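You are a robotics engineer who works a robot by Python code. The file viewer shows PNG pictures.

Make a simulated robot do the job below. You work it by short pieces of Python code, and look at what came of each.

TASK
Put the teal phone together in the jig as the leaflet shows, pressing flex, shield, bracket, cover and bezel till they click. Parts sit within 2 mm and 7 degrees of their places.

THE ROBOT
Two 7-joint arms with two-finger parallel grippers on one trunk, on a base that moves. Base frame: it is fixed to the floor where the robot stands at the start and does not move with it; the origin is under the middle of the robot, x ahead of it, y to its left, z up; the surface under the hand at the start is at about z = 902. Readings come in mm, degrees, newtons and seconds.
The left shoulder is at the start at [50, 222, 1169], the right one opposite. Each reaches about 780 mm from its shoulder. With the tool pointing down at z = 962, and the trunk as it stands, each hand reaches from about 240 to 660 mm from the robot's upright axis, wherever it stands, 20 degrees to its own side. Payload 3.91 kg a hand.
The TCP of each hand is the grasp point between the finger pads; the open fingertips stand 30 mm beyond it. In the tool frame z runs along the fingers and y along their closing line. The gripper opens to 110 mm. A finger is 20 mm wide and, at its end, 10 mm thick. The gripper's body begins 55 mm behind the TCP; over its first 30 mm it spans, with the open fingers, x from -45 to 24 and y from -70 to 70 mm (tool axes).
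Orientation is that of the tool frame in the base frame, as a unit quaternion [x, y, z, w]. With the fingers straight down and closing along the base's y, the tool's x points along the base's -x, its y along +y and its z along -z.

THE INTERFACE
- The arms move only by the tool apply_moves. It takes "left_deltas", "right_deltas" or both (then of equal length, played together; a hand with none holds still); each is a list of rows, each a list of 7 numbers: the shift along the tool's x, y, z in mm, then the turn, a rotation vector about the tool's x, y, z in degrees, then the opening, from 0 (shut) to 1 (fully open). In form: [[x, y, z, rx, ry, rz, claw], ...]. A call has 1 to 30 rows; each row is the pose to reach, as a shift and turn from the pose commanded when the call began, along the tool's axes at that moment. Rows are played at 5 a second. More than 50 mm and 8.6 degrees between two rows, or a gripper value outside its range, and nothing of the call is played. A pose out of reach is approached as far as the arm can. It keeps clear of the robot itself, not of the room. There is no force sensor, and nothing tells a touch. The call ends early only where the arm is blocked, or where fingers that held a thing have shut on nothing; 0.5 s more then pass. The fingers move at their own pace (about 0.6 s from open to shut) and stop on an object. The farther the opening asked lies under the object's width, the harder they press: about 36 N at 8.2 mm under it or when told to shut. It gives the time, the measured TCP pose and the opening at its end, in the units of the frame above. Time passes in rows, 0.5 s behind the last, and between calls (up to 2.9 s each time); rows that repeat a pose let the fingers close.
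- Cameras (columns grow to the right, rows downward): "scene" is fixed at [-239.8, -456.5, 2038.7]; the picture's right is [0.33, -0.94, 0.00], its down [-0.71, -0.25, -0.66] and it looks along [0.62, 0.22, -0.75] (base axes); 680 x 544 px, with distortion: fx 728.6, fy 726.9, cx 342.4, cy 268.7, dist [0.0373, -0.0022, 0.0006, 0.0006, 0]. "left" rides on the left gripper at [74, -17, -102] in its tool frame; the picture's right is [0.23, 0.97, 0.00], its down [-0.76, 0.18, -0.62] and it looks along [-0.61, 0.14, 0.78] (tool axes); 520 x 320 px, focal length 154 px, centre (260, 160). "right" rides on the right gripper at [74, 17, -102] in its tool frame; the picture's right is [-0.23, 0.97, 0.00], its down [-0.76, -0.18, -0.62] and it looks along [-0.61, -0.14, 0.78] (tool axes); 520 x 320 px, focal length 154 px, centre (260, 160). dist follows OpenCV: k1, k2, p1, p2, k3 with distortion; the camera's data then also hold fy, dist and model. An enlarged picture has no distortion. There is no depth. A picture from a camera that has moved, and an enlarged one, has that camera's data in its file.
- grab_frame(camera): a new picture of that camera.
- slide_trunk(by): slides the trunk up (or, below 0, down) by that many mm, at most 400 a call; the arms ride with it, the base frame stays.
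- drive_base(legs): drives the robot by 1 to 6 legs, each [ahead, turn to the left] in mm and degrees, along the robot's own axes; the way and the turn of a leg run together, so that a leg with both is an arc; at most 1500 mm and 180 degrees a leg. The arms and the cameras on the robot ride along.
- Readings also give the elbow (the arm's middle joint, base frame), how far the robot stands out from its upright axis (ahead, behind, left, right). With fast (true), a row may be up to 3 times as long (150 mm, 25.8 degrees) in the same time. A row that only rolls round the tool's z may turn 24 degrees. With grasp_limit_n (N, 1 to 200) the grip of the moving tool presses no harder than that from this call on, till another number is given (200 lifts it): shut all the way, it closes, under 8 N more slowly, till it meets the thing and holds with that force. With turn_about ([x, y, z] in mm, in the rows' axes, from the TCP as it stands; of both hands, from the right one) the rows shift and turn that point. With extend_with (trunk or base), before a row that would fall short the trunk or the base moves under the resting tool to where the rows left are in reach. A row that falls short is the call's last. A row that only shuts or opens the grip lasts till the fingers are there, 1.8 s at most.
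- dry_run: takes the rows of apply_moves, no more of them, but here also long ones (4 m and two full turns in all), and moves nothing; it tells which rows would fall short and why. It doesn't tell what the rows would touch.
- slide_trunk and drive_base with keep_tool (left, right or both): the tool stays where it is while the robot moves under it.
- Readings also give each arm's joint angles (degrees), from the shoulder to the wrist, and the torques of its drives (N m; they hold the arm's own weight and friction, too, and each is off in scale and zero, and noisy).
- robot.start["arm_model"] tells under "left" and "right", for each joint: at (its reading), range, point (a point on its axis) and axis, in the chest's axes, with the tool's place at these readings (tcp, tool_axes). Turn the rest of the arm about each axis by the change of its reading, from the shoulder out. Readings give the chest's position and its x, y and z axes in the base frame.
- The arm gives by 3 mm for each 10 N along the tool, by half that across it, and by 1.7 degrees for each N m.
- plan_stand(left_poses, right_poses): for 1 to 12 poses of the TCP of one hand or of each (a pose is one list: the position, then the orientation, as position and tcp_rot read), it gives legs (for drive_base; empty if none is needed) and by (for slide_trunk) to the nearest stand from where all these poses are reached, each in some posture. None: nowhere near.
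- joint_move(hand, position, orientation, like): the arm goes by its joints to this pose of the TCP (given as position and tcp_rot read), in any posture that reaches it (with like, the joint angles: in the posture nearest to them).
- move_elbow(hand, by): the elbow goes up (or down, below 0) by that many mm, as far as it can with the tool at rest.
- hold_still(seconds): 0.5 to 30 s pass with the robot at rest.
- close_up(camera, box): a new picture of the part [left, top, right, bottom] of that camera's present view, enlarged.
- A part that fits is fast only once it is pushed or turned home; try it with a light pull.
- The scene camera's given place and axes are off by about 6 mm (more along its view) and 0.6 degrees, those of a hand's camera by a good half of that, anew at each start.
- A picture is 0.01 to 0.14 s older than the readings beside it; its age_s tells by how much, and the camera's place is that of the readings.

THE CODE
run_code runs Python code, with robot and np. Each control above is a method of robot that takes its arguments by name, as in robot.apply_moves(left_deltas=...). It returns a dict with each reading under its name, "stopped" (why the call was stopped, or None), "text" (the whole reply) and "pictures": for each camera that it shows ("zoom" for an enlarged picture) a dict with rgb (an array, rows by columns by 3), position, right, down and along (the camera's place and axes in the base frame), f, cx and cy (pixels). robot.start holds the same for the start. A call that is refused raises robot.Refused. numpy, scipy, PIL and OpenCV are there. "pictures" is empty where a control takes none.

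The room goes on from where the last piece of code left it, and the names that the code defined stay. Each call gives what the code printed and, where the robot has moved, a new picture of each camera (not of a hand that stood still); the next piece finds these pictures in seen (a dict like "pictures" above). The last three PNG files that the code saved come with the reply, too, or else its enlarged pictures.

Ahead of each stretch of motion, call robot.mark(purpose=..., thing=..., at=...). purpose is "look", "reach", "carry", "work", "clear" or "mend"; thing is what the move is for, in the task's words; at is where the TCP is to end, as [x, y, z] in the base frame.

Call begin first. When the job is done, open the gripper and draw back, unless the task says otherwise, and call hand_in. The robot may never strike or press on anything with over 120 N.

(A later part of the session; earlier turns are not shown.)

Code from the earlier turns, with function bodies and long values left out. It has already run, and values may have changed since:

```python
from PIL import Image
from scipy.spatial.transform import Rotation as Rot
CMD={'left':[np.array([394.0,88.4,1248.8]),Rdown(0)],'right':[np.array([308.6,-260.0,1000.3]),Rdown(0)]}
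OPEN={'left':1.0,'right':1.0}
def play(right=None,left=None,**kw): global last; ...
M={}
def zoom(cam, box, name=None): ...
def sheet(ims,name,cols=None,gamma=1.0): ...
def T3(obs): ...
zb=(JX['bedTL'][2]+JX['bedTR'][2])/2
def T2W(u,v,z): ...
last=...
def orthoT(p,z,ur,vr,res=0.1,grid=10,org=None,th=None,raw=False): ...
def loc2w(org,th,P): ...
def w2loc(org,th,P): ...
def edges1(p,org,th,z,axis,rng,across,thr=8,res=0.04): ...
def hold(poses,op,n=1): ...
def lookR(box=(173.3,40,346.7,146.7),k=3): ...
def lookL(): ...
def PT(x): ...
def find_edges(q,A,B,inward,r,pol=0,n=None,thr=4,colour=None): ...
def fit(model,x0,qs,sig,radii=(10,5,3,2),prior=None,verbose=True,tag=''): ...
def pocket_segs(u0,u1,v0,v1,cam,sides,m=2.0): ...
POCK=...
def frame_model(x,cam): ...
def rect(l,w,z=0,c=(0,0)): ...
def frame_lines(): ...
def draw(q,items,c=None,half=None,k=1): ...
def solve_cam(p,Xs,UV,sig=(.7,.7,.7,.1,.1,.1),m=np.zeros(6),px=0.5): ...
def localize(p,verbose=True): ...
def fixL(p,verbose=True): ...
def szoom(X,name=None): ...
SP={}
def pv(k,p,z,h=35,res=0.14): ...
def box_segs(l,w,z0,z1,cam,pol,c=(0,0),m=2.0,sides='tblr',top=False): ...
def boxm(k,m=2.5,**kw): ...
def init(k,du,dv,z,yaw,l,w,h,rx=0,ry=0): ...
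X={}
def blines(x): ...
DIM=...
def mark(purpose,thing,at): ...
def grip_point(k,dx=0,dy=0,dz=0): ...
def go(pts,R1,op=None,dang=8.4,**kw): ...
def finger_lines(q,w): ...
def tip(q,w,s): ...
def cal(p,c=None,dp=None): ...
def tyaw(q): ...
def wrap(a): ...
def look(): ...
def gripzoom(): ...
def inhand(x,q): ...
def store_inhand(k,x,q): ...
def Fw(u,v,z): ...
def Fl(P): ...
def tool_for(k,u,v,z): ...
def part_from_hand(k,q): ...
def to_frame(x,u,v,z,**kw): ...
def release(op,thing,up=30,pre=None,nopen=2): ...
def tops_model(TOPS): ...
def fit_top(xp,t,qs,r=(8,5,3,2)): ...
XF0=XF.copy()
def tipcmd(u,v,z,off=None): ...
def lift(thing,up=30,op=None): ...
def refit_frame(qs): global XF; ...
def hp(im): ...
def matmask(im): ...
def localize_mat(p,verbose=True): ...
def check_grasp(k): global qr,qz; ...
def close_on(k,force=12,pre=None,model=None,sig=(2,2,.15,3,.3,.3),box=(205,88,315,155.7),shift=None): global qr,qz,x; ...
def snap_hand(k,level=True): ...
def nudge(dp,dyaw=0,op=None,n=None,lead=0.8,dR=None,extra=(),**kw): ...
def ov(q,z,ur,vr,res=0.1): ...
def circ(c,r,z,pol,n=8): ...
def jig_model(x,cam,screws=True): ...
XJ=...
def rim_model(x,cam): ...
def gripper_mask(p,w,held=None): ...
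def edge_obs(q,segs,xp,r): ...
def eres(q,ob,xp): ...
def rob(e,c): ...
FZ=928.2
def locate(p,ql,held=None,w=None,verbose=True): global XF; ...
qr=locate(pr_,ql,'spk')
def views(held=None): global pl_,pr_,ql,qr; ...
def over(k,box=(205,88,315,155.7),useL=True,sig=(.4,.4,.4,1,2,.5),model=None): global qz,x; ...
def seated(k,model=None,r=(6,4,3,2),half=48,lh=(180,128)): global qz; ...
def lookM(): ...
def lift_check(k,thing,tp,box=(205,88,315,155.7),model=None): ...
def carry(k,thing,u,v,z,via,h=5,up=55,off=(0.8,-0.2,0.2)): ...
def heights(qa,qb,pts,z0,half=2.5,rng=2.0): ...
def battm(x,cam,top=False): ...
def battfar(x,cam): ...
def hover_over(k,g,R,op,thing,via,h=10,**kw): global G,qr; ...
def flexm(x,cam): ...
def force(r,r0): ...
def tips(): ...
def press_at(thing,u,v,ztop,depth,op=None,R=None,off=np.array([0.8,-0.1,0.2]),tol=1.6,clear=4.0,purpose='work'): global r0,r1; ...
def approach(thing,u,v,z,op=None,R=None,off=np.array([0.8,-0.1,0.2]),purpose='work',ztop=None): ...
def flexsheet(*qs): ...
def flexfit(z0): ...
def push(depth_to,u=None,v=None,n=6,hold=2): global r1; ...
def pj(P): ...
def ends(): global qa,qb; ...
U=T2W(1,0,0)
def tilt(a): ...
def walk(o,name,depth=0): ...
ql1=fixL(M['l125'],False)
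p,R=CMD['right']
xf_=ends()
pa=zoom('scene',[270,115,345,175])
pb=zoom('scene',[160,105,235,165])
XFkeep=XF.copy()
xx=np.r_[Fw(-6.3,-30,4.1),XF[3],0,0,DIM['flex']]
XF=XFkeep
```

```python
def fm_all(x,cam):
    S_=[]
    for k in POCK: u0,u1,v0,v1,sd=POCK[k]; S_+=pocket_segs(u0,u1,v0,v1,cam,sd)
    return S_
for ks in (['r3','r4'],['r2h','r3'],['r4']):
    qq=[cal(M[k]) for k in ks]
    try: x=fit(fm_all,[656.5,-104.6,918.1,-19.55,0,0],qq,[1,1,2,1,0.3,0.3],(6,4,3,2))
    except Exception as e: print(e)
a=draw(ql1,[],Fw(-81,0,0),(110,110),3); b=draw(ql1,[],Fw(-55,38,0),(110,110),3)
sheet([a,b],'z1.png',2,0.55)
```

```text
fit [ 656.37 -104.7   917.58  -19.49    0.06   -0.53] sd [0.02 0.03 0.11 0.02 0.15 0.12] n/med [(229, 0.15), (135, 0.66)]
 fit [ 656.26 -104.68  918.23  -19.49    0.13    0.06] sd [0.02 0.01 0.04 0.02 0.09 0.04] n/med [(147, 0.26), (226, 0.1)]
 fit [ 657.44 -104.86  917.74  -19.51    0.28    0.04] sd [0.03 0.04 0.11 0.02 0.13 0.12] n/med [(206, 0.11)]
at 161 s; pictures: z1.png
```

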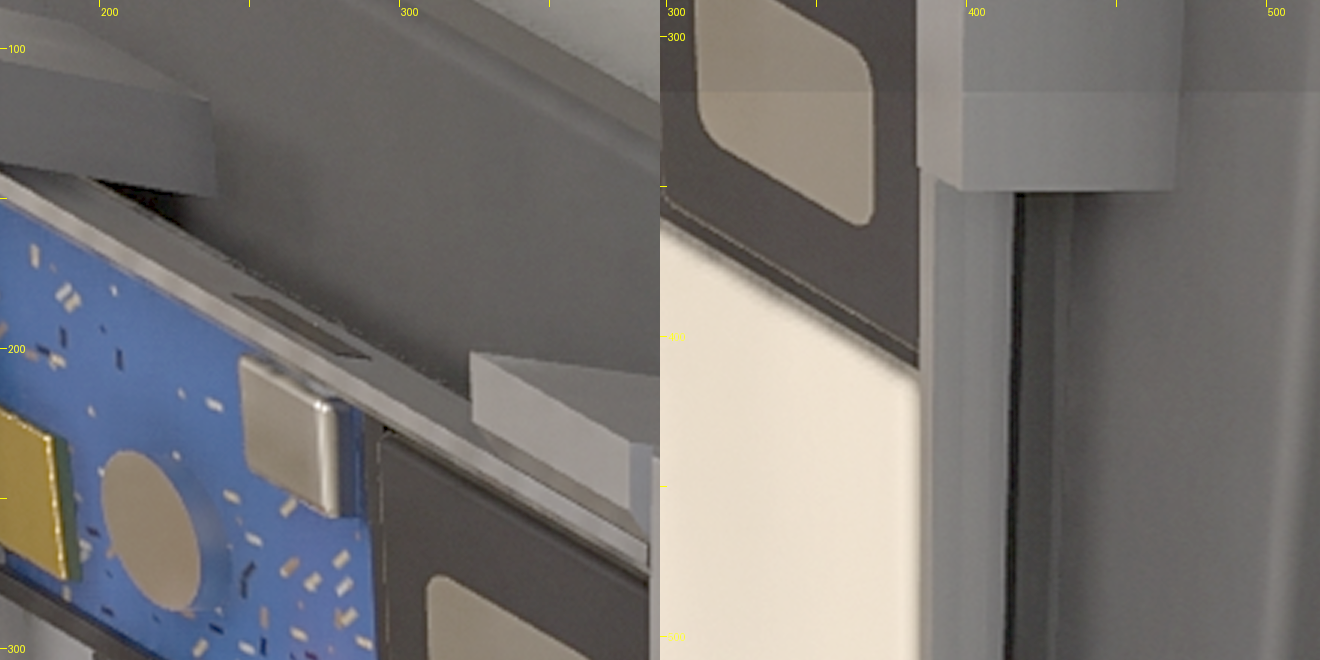

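```python
p,R=CMD['right']; mark('mend','flex',p+T2W(-0.6,-0.9,-7.5))
play(right=[(p+T2W(-0.2,-0.3,-1),R,1.0),(p+T2W(-0.4,-0.7,-2),R,1.0),(p+T2W(-0.5,-1.0,-3),R,1.0),(p+T2W(-0.5,-1.1,-4.3),R,1.0)])
xf_=ends()
```

```text
right t 162.3 pos [543.4 102.9 965. ] cmd [542.8  103.07 965.34] yaw 70.79 (cmd 70.94) tilt [1.22 3.82] w 110.1 stop None
   q [94.6, -2.2, -97.5, 85.6, 93.9, -78.9, 18.8] tau [11.23, -0.05, 5.38, -0.52, -0.1, 0.11, -0.04] elb [518.3, -195.9, 1188.2]
located [(76, 0.13), (24, 0.15), (86, 0.16), (10, 0.1)] tool [543.99 102.58 965.84] yaw 70.95 - cmd [ 1.2  -0.49  0.5 ] frame in jig [0.16 0.46] 0.03
 fit [542.5  100.15 932.41 -19.06   2.22  -0.19 108.     8.     0.6 ] sd [0.05 0.03 0.02 0.04 0.35 0.04 0.   0.   0.  ] n/med [(59, 0.35), (17, 0.47), (25, 0.88), (60, 0.14)]
   in hand: underside centre [5.1  0.66 3.15] yaw -90.01 normal [-1.77  0.11]
   flex [ -6.54 -30.41   4.21] 0.15328451949864075 tips [ -5.9  -25.54   7.71]
at 162 s; pictures: scene, right, z1.png
```

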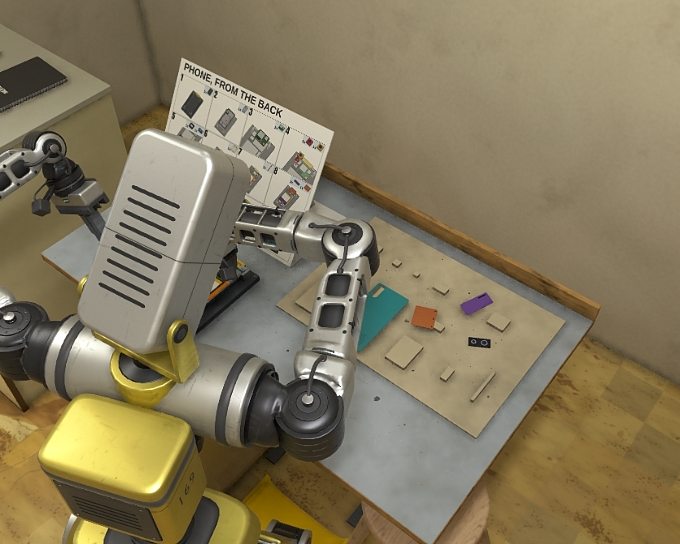

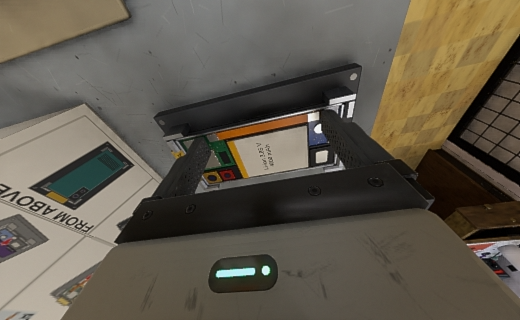

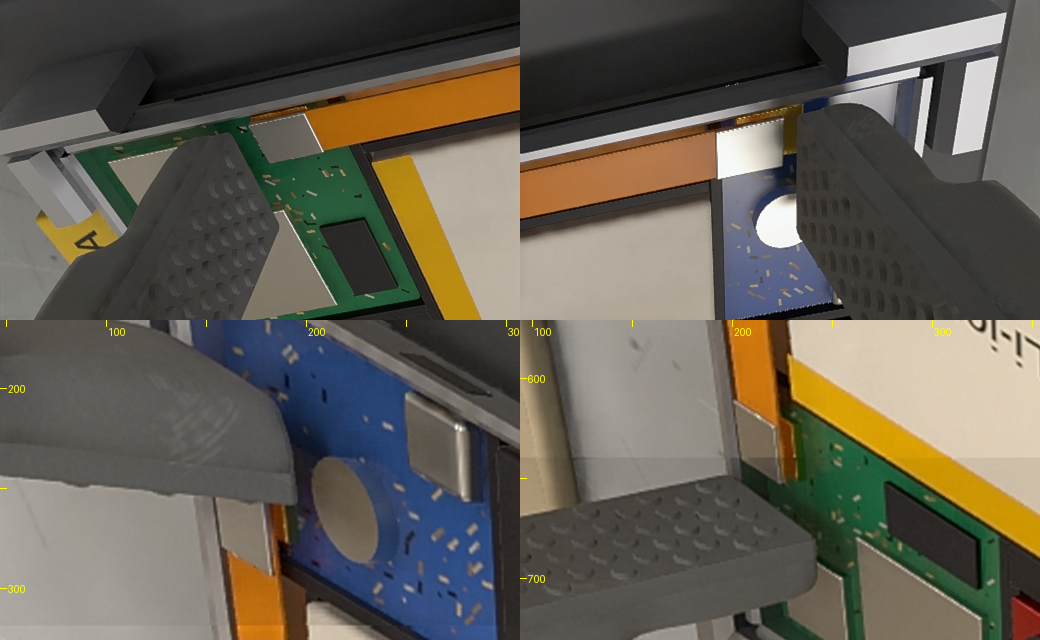

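```python
r0=last
nudge(T2W(-0.35,0.25,-3.4),n=3,lead=0.4); print(force(last,r0)); xf_=ends()
```

```text
right t 163.1 pos [541.3 104.1 962.4] cmd [542.55 103.42 961.94] yaw 70.79 (cmd 70.94) tilt [1.22 3.82] w 110.1 stop None
   q [94.3, -2.4, -97.8, 85.5, 93.5, -78.6, 19.0] tau [11.32, 0.38, 5.59, -0.52, -0.02, 0.04, -0.04] elb [519.2, -194.1, 1186.8]
[-0.06 -0.87  0.8 ]
located [(70, 0.17), (20, 0.13), (83, 0.12), (8, 0.08)] tool [543.07 103.44 962.09] yaw 70.97 - cmd [0.52 0.02 0.15] frame in jig [0.17 0.46] 0.05
 fit [542.5  100.15 932.43 -19.06   2.1   -0.19 108.     8.     0.6 ] sd [0.05 0.03 0.02 0.04 0.34 0.04 0.   0.   0.  ] n/med [(60, 0.27), (17, 0.46), (27, 0.99), (60, 0.13)]
   in hand: underside centre [ 5.35 -0.5  -0.64] yaw -90.03 normal [-1.89  0.13]
   flex [ -6.57 -30.4    4.23] 0.13199420604331635 tips [ -7.09 -25.02   3.96]
at 163 s; pictures: scene, right, z1.png
```

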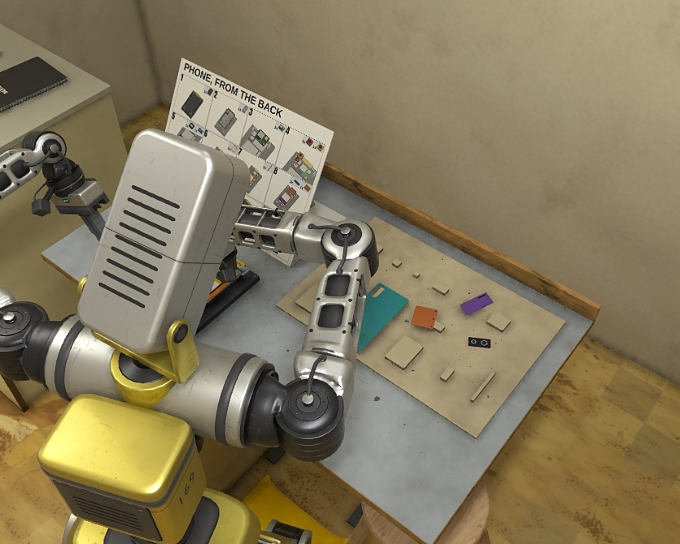

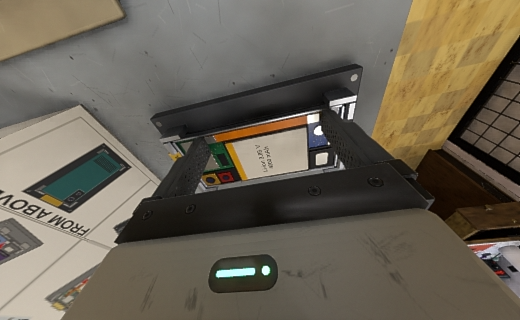

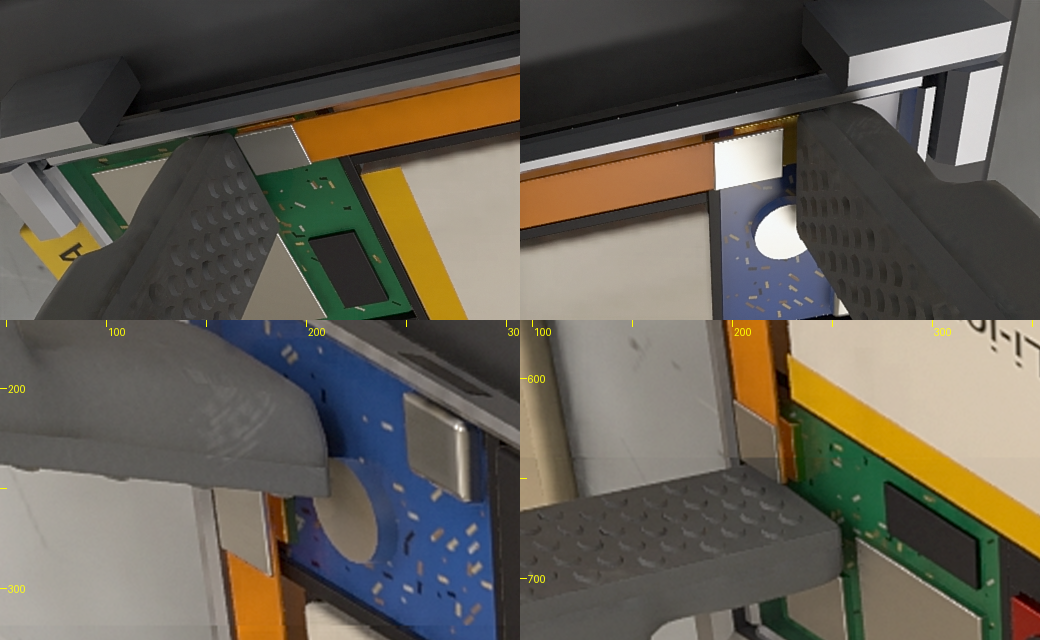

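```python
p,R=CMD['right']
play(right=[(p+T2W(0.3,0,0),R,100/110)]*3,grasp_limit_n=10); r0=last; xf_=ends(); store_inhand('flex',xf_,qr)
p,R=CMD['right']; mark('work','flex',p+[0,0,4])
play(right=[(p+[0,0,dz],R,100/110) for dz in (2,4)]); print(force(last,r0)); views(); xf_=part_from_hand('flex',qr); xf_=ends()
```

```text
right t 164.1 pos [541.3 104.2 962.5] cmd [542.83 103.32 961.94] yaw 70.79 (cmd 70.94) tilt [1.22 3.82] w 107.6 stop None
   q [94.3, -2.4, -97.8, 85.5, 93.6, -78.7, 19.0] tau [11.77, 0.6, 5.65, -0.23, -0.02, 0.05, 0.0] elb [519.2, -194.1, 1186.8]
located [(71, 0.18), (21, 0.15), (82, 0.16), (12, 0.09)] tool [543.3  103.44 961.87] yaw 70.95 - cmd [ 0.46  0.12 -0.06] frame in jig [0.2  0.46] 0.04
 fit [542.23 100.51 932.57 -19.33   1.8   -0.1  108.     8.     0.6 ] sd [0.05 0.03 0.02 0.04 0.33 0.04 0.   0.   0.  ] n/med [(60, 0.25), (23, 0.54), (23, 0.93), (60, 0.11)]
   in hand: underside centre [ 5.15  0.09 -0.98] yaw -90.28 normal [-2.2   0.05]
   flex [ -6.97 -30.15   4.37] -0.12835000034107225 tips [ -6.89 -24.94   3.75]
right t 164.8 pos [542.6 103.4 966.4] cmd [542.83 103.32 965.94] yaw 70.79 (cmd 70.94) tilt [1.22 3.82] w 107.6 stop None
   q [94.6, -2.4, -97.4, 85.6, 93.8, -79.0, 19.0] tau [11.91, 0.94, 5.71, -0.11, 0.03, 0.01, 0.0] elb [518.4, -196.4, 1193.7]
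[-0.22 -0.94  0.71]
located [(74, 0.17), (23, 0.13), (81, 0.21), (12, 0.1)] tool [543.22 103.47 964.93] yaw 70.95 - cmd [ 0.38  0.15 -1.01] frame in jig [0.19 0.45] 0.01
located [(74, 0.17), (23, 0.13), (81, 0.22), (14, 0.08)] tool [543.21 103.47 964.94] yaw 70.95 - cmd [ 0.37  0.15 -1.  ] frame in jig [0.19 0.46] 0.00
 fit [542.12 100.5  935.64 -19.5    1.95   0.08 108.     8.     0.6 ] sd [0.05 0.03 0.02 0.04 0.33 0.04 0.   0.   0.  ] n/med [(60, 0.28), (30, 0.79), (30, 0.88), (60, 0.14)]
   in hand: underside centre [ 5.2   0.08 -0.99] yaw -90.45 normal [-2.06 -0.12]
   flex [ -7.03 -30.2    7.44] -0.26699462169440835 tips [ -6.97 -24.95   6.81]
at 165 s; pictures: scene, right, z1.png
```

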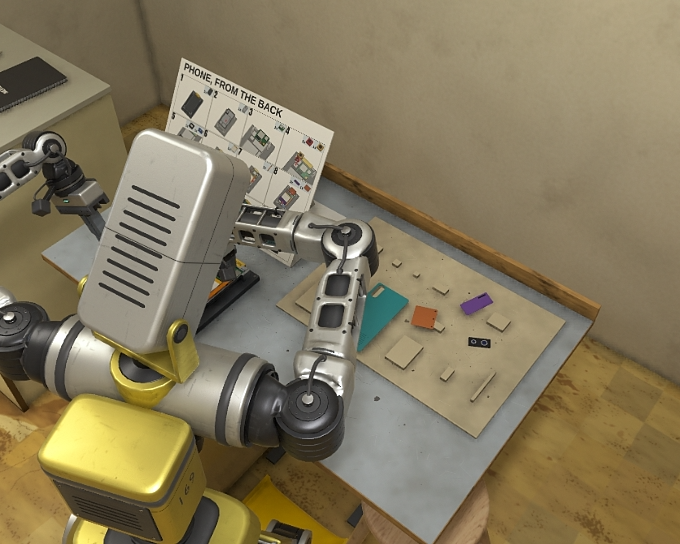

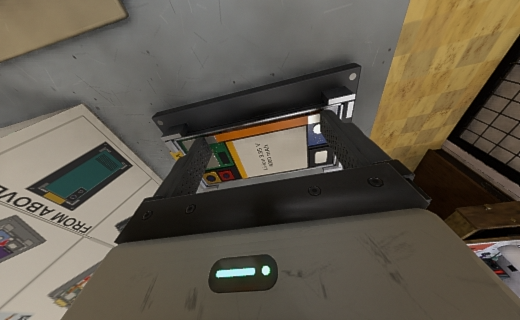

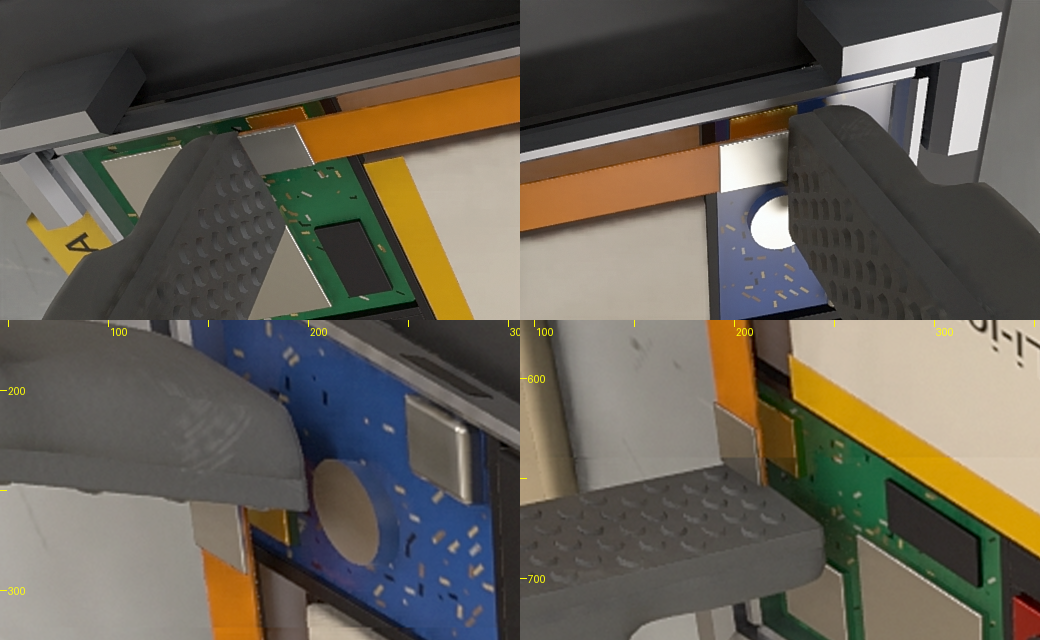

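```python
store_inhand('flex',xf_,qr)
p,R=CMD['right']; o=OPEN['right']; e=p+T2W(0.45,-0.5,-1.0); mark('mend','flex',e-[0,0,2])
play(right=[(p+[0,0,dz],R,o) for dz in (5,18,38,53,58,53,38,20)]+[(e+[0,0,dz],R,o) for dz in (9,3,0)])
views(); xf_=part_from_hand('flex',qr); xf_=ends()
```

```text
right t 167.3 pos [543.1 103.1 964.7] cmd [543.09 102.7  964.94] yaw 70.95 (cmd 70.94) tilt [1.22 3.82] w 107.6 stop None
   q [94.9, -2.4, -98.3, 85.5, 94.3, -78.2, 18.8] tau [11.52, 1.18, 5.58, 0.06, -0.12, 0.12, 0.05] elb [515.3, -194.3, 1193.4]
located [(74, 0.2), (23, 0.05), (74, 0.19), (10, 0.08)] tool [543.69 102.83 965.02] yaw 70.96 - cmd [0.59 0.13 0.09] frame in jig [0.17 0.42] 0.01
located [(74, 0.2), (23, 0.04), (72, 0.18), (10, 0.09)] tool [543.69 102.83 965.03] yaw 70.96 - cmd [0.59 0.13 0.09] frame in jig [0.18 0.41] 0.01
 fit [542.68  99.93 935.5  -19.45   2.02   0.06 108.     8.     0.6 ] sd [0.06 0.03 0.02 0.04 0.32 0.04 0.   0.   0.  ] n/med [(60, 0.18), (30, 0.98), (28, 0.63), (60, 0.15)]
   in hand: underside centre [ 5.11  0.02 -0.76] yaw -90.41 normal [-1.95 -0.07]
   flex [ -6.31 -30.51   7.3 ] -0.22070561405919875 tips [ -6.3  -25.37   6.9 ]
at 167 s; pictures: scene, z1.png
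```

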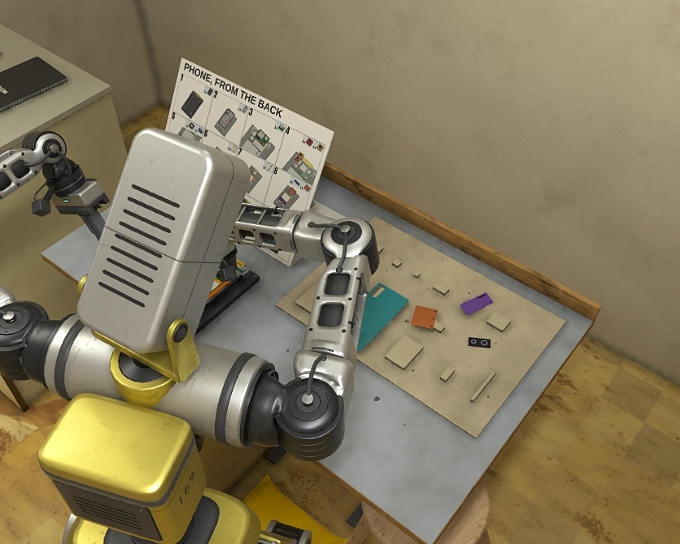

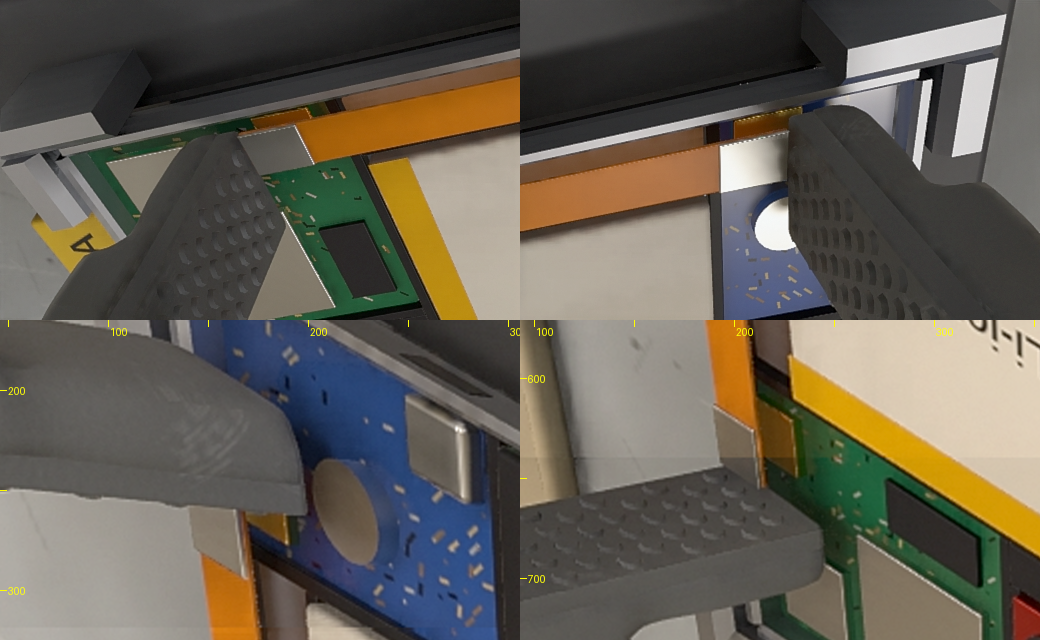

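```python
r0=last
nudge(T2W(0.15,0,-5.0),n=3); print(force(last,r0)); views(); xf_=part_from_hand('flex',qr); xf_=ends()
```

```text
right t 168.0 pos [542.8 102.8 961.7] cmd [543.23 102.65 959.94] yaw 70.95 (cmd 70.94) tilt [1.12 3.75] w 107.6 stop None
   q [94.5, -2.3, -98.4, 85.4, 94.1, -77.9, 18.7] tau [9.98, 0.71, 4.73, -0.43, -0.02, 0.07, -0.02] elb [515.0, -193.9, 1190.3]
[ 0.84  1.85 -4.59]
located [(72, 0.17), (20, 0.14), (82, 0.11), (10, 0.08)] tool [543.83 102.67 961.5 ] yaw 70.94 - cmd [0.6  0.02 1.56] frame in jig [0.17 0.42] 0.04
located [(72, 0.16), (20, 0.13), (81, 0.1), (8, 0.07)] tool [543.84 102.67 961.49] yaw 70.95 - cmd [0.61 0.02 1.56] frame in jig [0.17 0.43] 0.05
 fit [542.65  99.56 932.1  -19.64   2.34   0.23 108.     8.     0.6 ] sd [0.06 0.03 0.02 0.04 0.36 0.04 0.   0.   0.  ] n/med [(51, 0.35), (17, 0.18), (18, 0.19), (60, 0.18)]
   in hand: underside centre [ 5.37  0.07 -0.91] yaw -90.60 normal [-1.65 -0.13]
   flex [ -6.23 -30.88   3.9 ] -0.4561223490551072 tips [ -6.17 -25.46   3.37]
at 168 s; pictures: scene, right, z1.png
```

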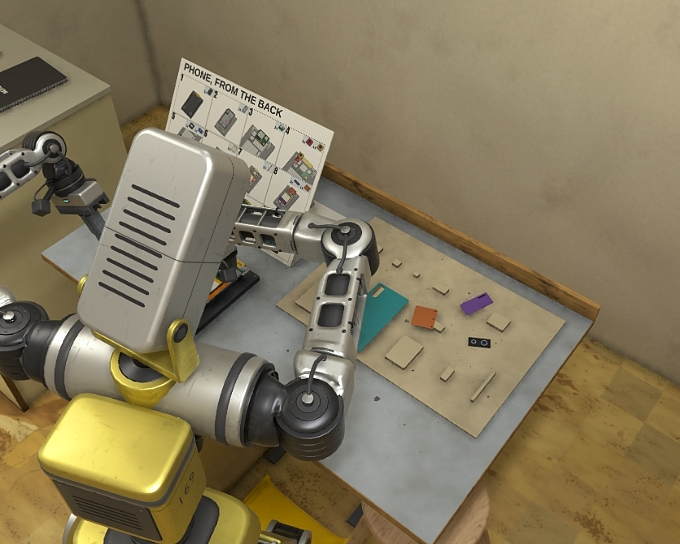

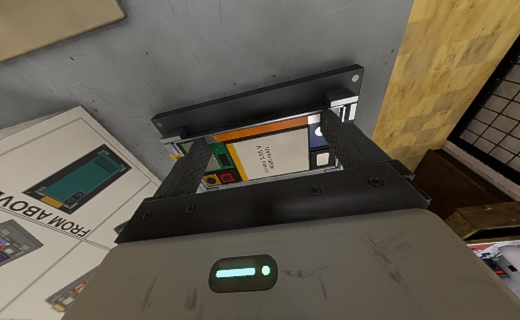

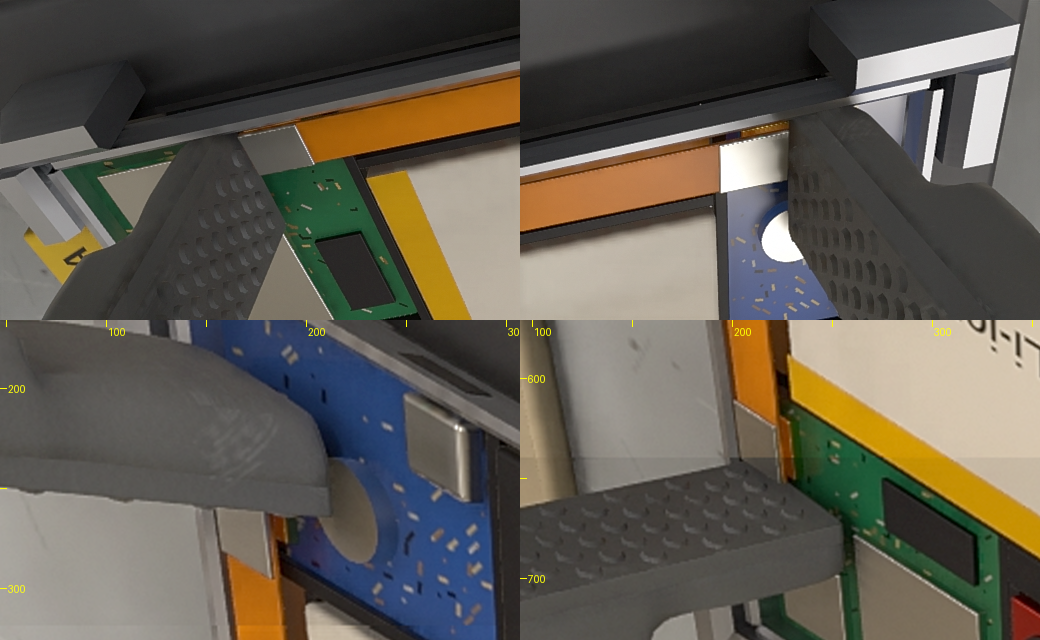

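```python
p,R=CMD['right']; p=p+[0,0,1.5]; mark('clear','flex',p+[0,0,6])
play(right=[(p,R,1.0)]*3+[(p+[0,0,3],R,1.0),(p+T2W(0,0.8,6),R,1.0)])
xf_[2]+=0.2; xf_=ends()
if last['right_gripper_width']>109 and Fl(xf_[:3])[2]<4.6:
    p,R=CMD['right']; t=tips(); d=T2W((-6.2-t[0])*0.6,(-23.6-t[1])*0.6,0); mark('work','flex',p+d+[0,0,-5])
    r0=play(right=[(p+d*0.5+[0,0,-0.3],R,100/110),(p+d+[0,0,-1.2],R,93/110),(p+d+[0,0,-2.3],R,93/110)]); xf_=ends()
```

```text
right t 169.3 pos [543.9 104.6 968.5] cmd [543.5  103.41 967.44] yaw 70.94 (cmd 70.94) tilt [1.35 3.63] w 110.2 stop None
   q [95.0, -2.5, -97.9, 85.1, 94.4, -78.6, 18.6] tau [11.86, 0.22, 5.61, -0.56, 0.03, -0.03, -0.02] elb [515.2, -194.3, 1193.2]
located [(77, 0.14), (24, 0.16), (85, 0.16), (10, 0.08)] tool [544.51 103.17 965.92] yaw 70.92 - cmd [ 1.01 -0.24 -1.52] frame in jig [0.23 0.2 ] 0.18
 fit [542.68  99.35 932.43 -19.28   1.48  -0.21 108.     8.     0.6 ] sd [0.05 0.03 0.02 0.04 0.37 0.04 0.   0.   0.  ] n/med [(58, 0.31), (28, 1.0), (26, 0.72), (60, 0.23)]
   in hand: underside centre [6.49 0.54 3.12] yaw -90.20 normal [-2.44  0.12]
   flex [ -6.27 -30.82   4.23] -0.2174099033347261 tips [ -5.73 -24.57   7.79]
right t 171.6 pos [544.8 103.2 965. ] cmd [543.42 104.05 965.14] yaw 70.94 (cmd 70.94) tilt [1.35 3.63] w 91.5 stop None
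   q [94.8, -2.5, -98.1, 85.1, 94.2, -78.5, 18.6] tau [11.94, 0.63, 5.59, -0.26, -0.02, 0.03, -0.01] elb [517.4, -192.9, 1192.9]
located [(76, 0.15), (31, 0.13), (76, 0.25), (10, 0.06)] tool [545.03 103.58 964.63] yaw 70.91 - cmd [ 1.61 -0.47 -0.51] frame in jig [0.22 0.2 ] 0.20
 fit [542.75  99.32 932.39 -19.31   1.04  -0.2  108.     8.     0.6 ] sd [0.04 0.03 0.02 0.04 0.4  0.05 0.   0.   0.  ] n/med [(56, 0.32), (30, 1.27), (24, 0.31), (54, 0.22)]
   in hand: underside centre [6.93 0.82 1.84] yaw -90.22 normal [-2.82  0.1 ]
   flex [ -6.19 -30.83   4.19] -0.2652163952676858 tips [ -5.37 -24.03   6.49]
at 172 s; pictures: scene, right, z1.png
```

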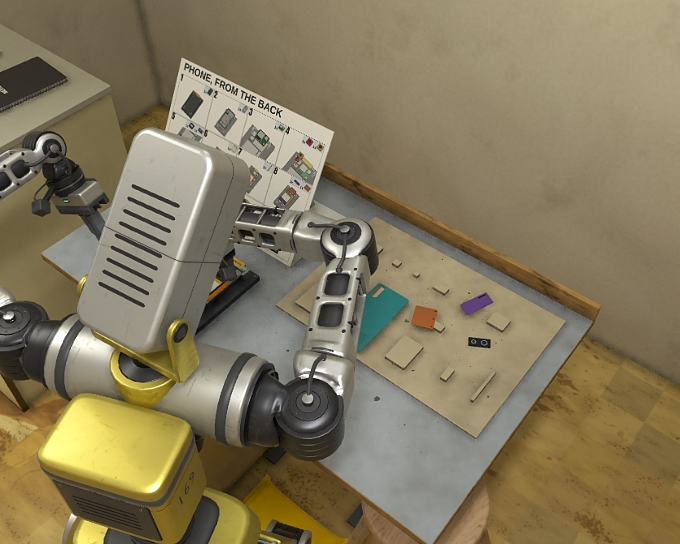

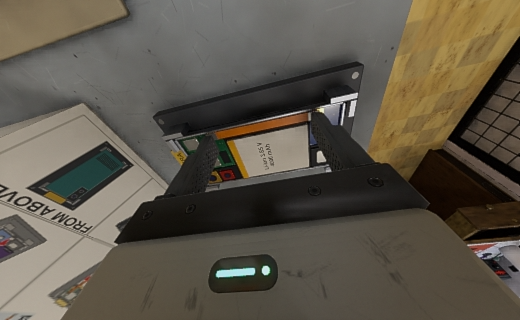

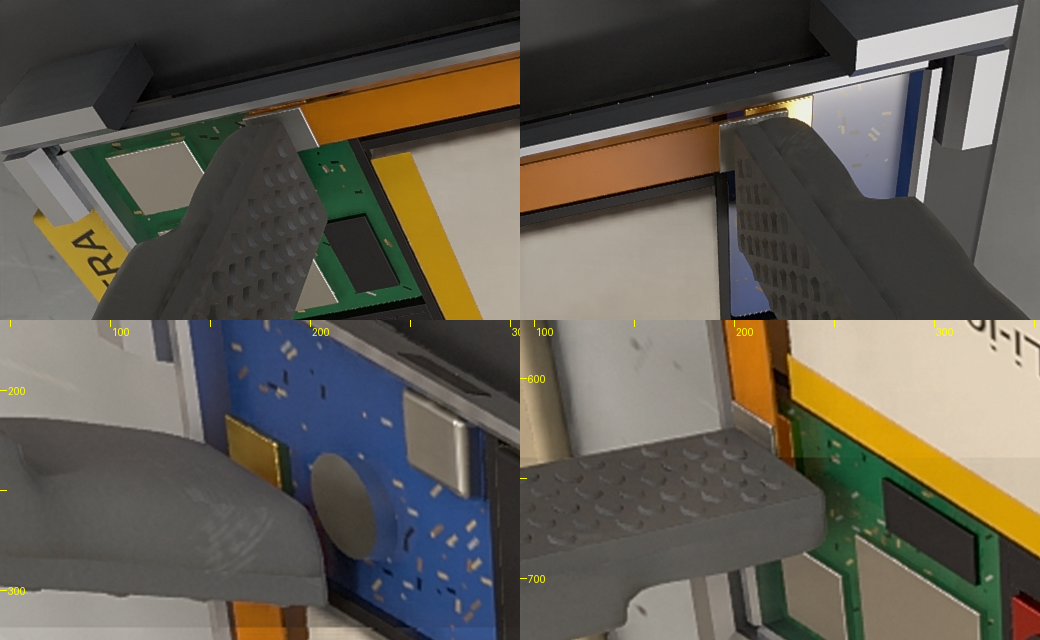

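```python
import io,contextlib
def quiet(f,*a,**k):
    with contextlib.redirect_stdout(io.StringIO()): return f(*a,**k)
def fstep(d):
    global xf_
    p,R=CMD['right']; quiet(play,right=[(p+d,R,OPEN['right'])]); quiet(views); xf_[2]=min(xf_[2]+max(d[2],0)*0.3,XF[2]+tips()[2]-1.3); xf_=quiet(ends)
    print('t %.1f'%last['clock'],'give %.2f'%(qr['tp'][2]-CMD['right'][0][2]),'F',force(last,r0),'tips',tips(),'flex',Fl(xf_[:3]),'%.2f'%wrap(xf_[3]-XF[3]),xf_[4:6]); return Fl(xf_[:3])[2]
for i in range(6):
    if fstep(T2W(-0.4 if i==0 else 0,0,-2.0 if i==0 else -1.5))<2.8: break
```

```text
t 172.1 give 0.17 F [-0.81  0.86 -1.18] tips [ -5.91 -23.97   5.18] flex [ -6.63 -30.83   3.08] -0.42 [ 5.62 -0.04]
t 172.5 give 1.39 F [ 0.11  1.57 -5.68] tips [ -6.69 -23.89   4.9 ] flex [ -7.44 -30.87   2.82] -0.39 [5.13 0.01]
t 172.9 give 2.66 F [ 0.49  2.8  -8.48] tips [ -6.66 -23.82   4.67] flex [ -7.4  -30.84   2.65] -0.36 [4.63 0.1 ]
at 173 s; pictures: scene, z1.png
```

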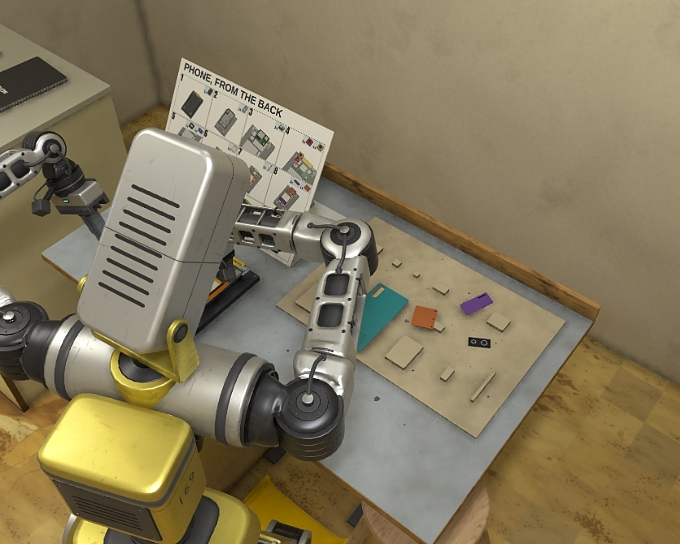

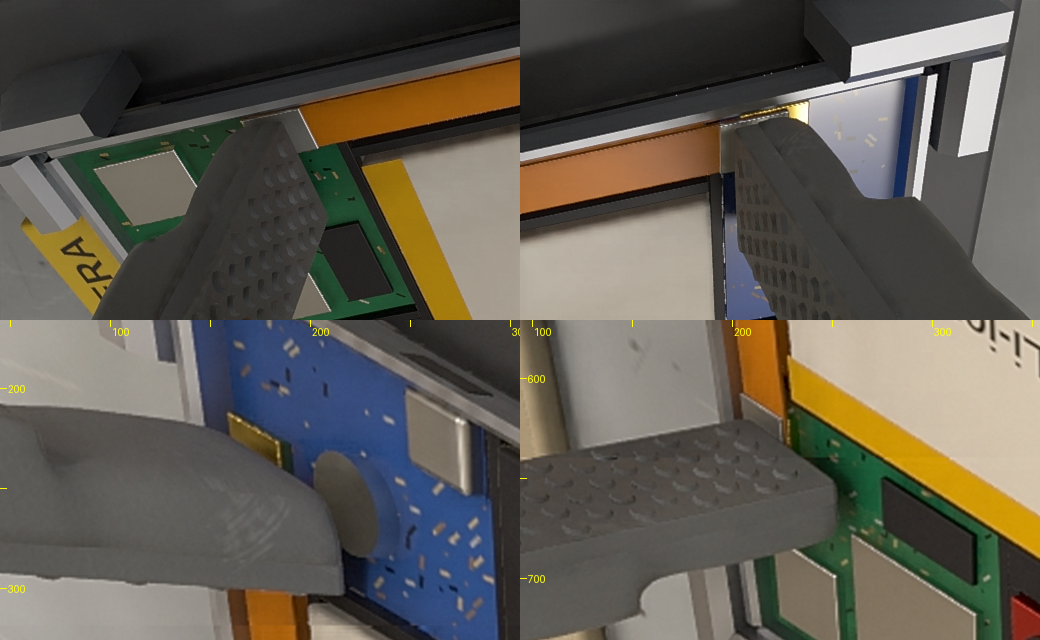

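```python
for d in (2.0,2.0,2.0):
    fstep(T2W(0.3,0,d))
```

```text
t 173.3 give 0.69 F [-0.27 -2.2  -3.1 ] tips [ -6.66 -23.91   4.7 ] flex [ -7.39 -30.91   2.71] -0.34 [5.21 0.09]
t 173.9 give -1.19 F [ 0.66 -0.25 -0.72] tips [ -6.01 -24.08   4.81] flex [ -6.72 -31.04   2.87] -0.34 [6.1  0.08]
t 174.4 give -1.06 F [-0.34 -0.88  1.1 ] tips [ -5.56 -24.15   6.94] flex [ -6.53 -30.93   4.23] -0.24 [ 1.4  -0.21]
at 174 s; pictures: scene, z1.png
```

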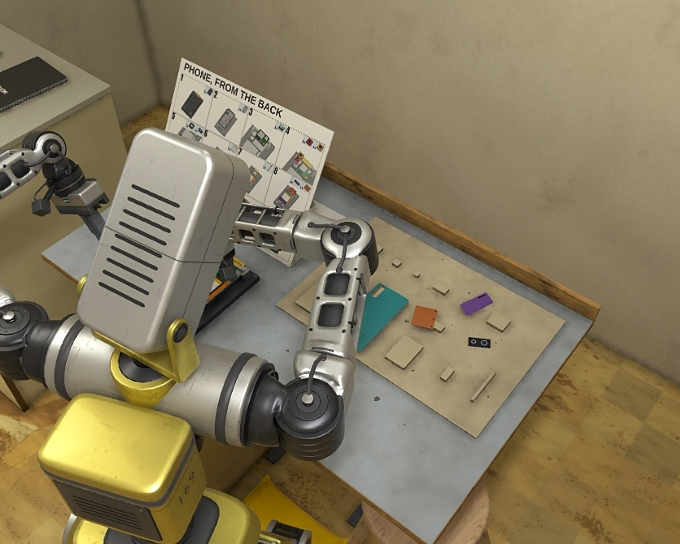

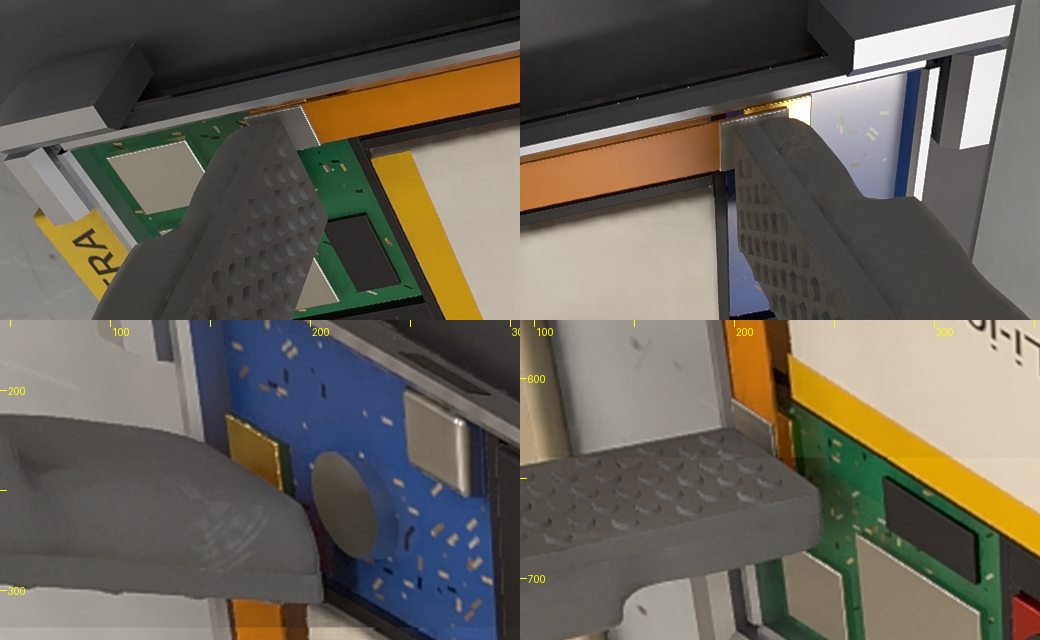

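```python
qq=[cal(M[k]) for k in ('r2h','r3','r81')]+[cal(SP['flex'])]
for sel in ([0,1,2],[1,2],[2,3]):
    try: x=fit(flexm,X['flex'],[qq[i] for i in sel],[2,2,3,2,0,0.5,0,0,0],(6,4,3,2))
    except Exception as e: print(e)
print(X['batt'],X['spk'],X['gold'],X['red'])
l_=fixL(M['l101'],False); l0=fixL(M['l99'],False)
sheet([draw(qq[1],[],X['flex'][:3],(200,170),1.5),draw(qq[2],[],X['flex'][:3],(200,170),1.5)],'z1.png',2,0.8)
sheet([l0['rgb'][100:800,100:400],l_['rgb'][100:800,100:400],M['l105']['rgb'][100:800,100:400]],'z2.png',3,0.8)
```

```text
fit [ 526.23 -447.52  915.22  -19.48    0.     -0.2   108.      8.      0.6 ] sd [0.04 0.04 0.05 0.06 0.   0.08 0.   0.   0.  ] n/med [(60, 0.47), (60, 0.48), (60, 0.11)]
 fit [ 526.21 -447.52  915.26  -19.49    0.     -0.24  108.      8.      0.6 ] sd [0.05 0.04 0.05 0.06 0.   0.08 0.   0.   0.  ] n/med [(60, 0.34), (60, 0.11)]
 fit [ 526.23 -447.52  915.25  -19.53    0.     -0.2   108.      8.      0.6 ] sd [0.07 0.03 0.1  0.04 0.   0.12 0.   0.   0.  ] n/med [(60, 0.13), (60, 0.11)]
[ 551.96 -293.48  915.1   -19.49    0.      0.     80.7    57.6     4.6 ] [ 854.75 -172.03  907.17 -109.69    0.      0.     26.     27.      3.5 ] [ 571.8  -371.7   907.17   38.35    0.      0.     19.     19.      4.  ] [ 509.09 -334.88  907.17  -24.4     0.      0.     15.     15.      4.  ]
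at 174 s; pictures: z1.png, z2.png
```

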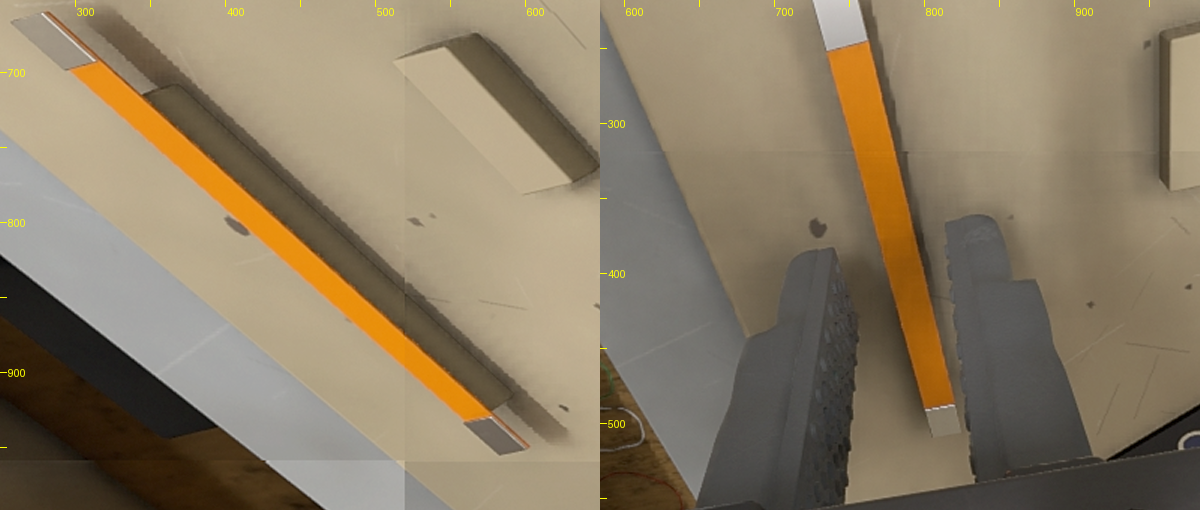

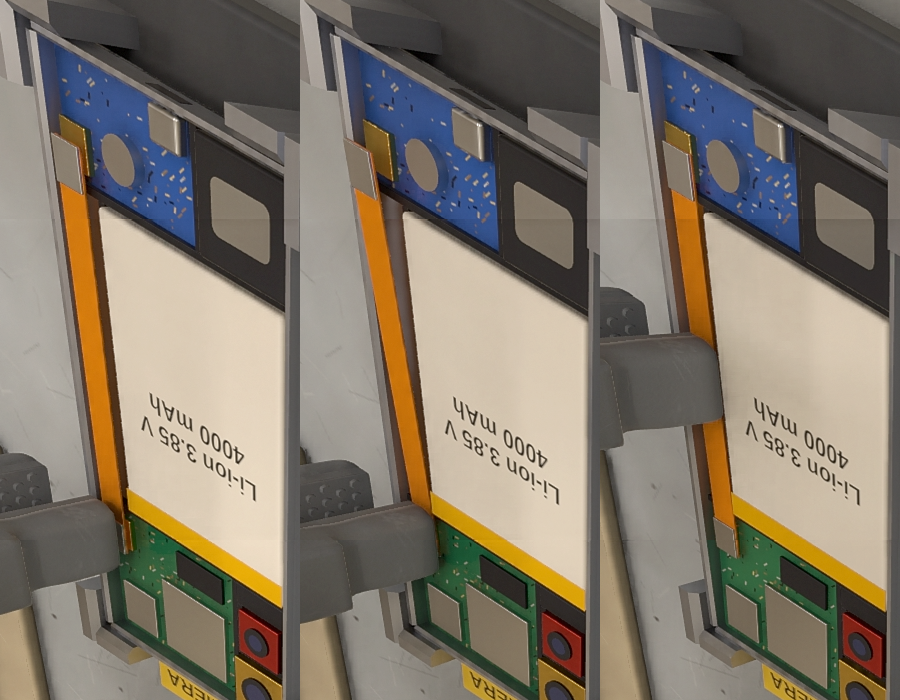

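```python
p,R=CMD['right']; R2=Rot.from_rotvec(U*-2,degrees=True)*R; r0=last; o=OPEN['right']; mark('work','flex',p+[0,0,-3])
e=p+T2W(0.1,1.2,0)
r1=play(right=[(e+[0,0,dz],R2,o) for dz in (-0.5,-3,-6,-10,-14,-16,-16)]); print('force',force(r1,r0)); views(); xf_[2]-=1.5; xf_=ends()
mark('clear','flex',e+[0,0,3])
play(right=[(e+[0,0,dz],R2,o) for dz in (-11,-5,-1,3)]); views(); xf_[2]+=0.8; xf_=ends()
```

```text
right t 175.8 pos [545.2 106.2 962.5] cmd [544.39 104.98 950.14] yaw 70.78 (cmd 70.94) tilt [0.79 2.25] w 91.4 stop None
   q [94.1, -3.9, -98.1, 82.8, 94.5, -79.9, 17.6] tau [2.46, -0.67, -2.22, 0.6, -0.08, -0.08, -0.03] elb [513.4, -187.1, 1190.1]
force [  0.05   2.63 -28.56]
located [(75, 0.2), (32, 0.12), (70, 0.71), (10, 0.03)] tool [545.44 105.4  962.19] yaw 70.89 - cmd [ 1.05  0.42 12.05] frame in jig [ 0.12 -0.01] 0.18
located [(75, 0.21), (32, 0.1), (72, 0.7), (8, 0.04)] tool [545.44 105.39 962.19] yaw 70.90 - cmd [ 1.06  0.41 12.05] frame in jig [ 0.12 -0.02] 0.18
 fit [542.32  99.03 930.69 -19.26   4.17   0.11 108.     8.     0.6 ] sd [0.06 0.03 0.02 0.04 0.33 0.04 0.   0.   0.  ] n/med [(56, 0.27), (29, 0.65), (30, 0.64), (53, 0.1)]
   in hand: underside centre [8.4  0.91 1.16] yaw -90.16 normal [ 1.66 -0.15]
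   flex [ -6.39 -31.03   2.49] -0.19578283938241725 tips [ -5.48 -22.69   4.01]
right t 177.1 pos [544.6 104.2 969.3] cmd [544.39 104.98 969.14] yaw 70.87 (cmd 70.94) tilt [0.8  1.84] w 91.5 stop None
   q [94.8, -3.9, -97.4, 83.1, 94.9, -81.0, 18.0] tau [11.94, 0.96, 5.64, -0.04, 0.02, -0.06, 0.06] elb [516.7, -186.3, 1193.2]
located [(74, 0.21), (31, 0.1), (76, 0.19), (12, 0.08)] tool [545.18 105.16 968.1 ] yaw 70.90 - cmd [ 0.79  0.18 -1.04] frame in jig [0.06 0.02] 0.16
located [(74, 0.2), (31, 0.11), (76, 0.18), (12, 0.06)] tool [545.18 105.16 968.1 ] yaw 70.90 - cmd [ 0.79  0.18 -1.04] frame in jig [0.06 0.02] 0.16
 fit [541.66  98.7  932.37 -19.33   1.24   0.08 108.     8.     0.6 ] sd [0.04 0.02 0.02 0.04 0.37 0.04 0.   0.   0.  ] n/med [(59, 0.28), (17, 0.42), (20, 0.04), (53, 0.14)]
   in hand: underside centre [8.55 1.38 5.44] yaw -90.23 normal [-0.85 -0.34]
   flex [ -6.84 -31.6    4.17] -0.25161579693400427 tips [ -5.48 -23.25   9.92]
at 177 s; pictures: scene, right, z1.png
```

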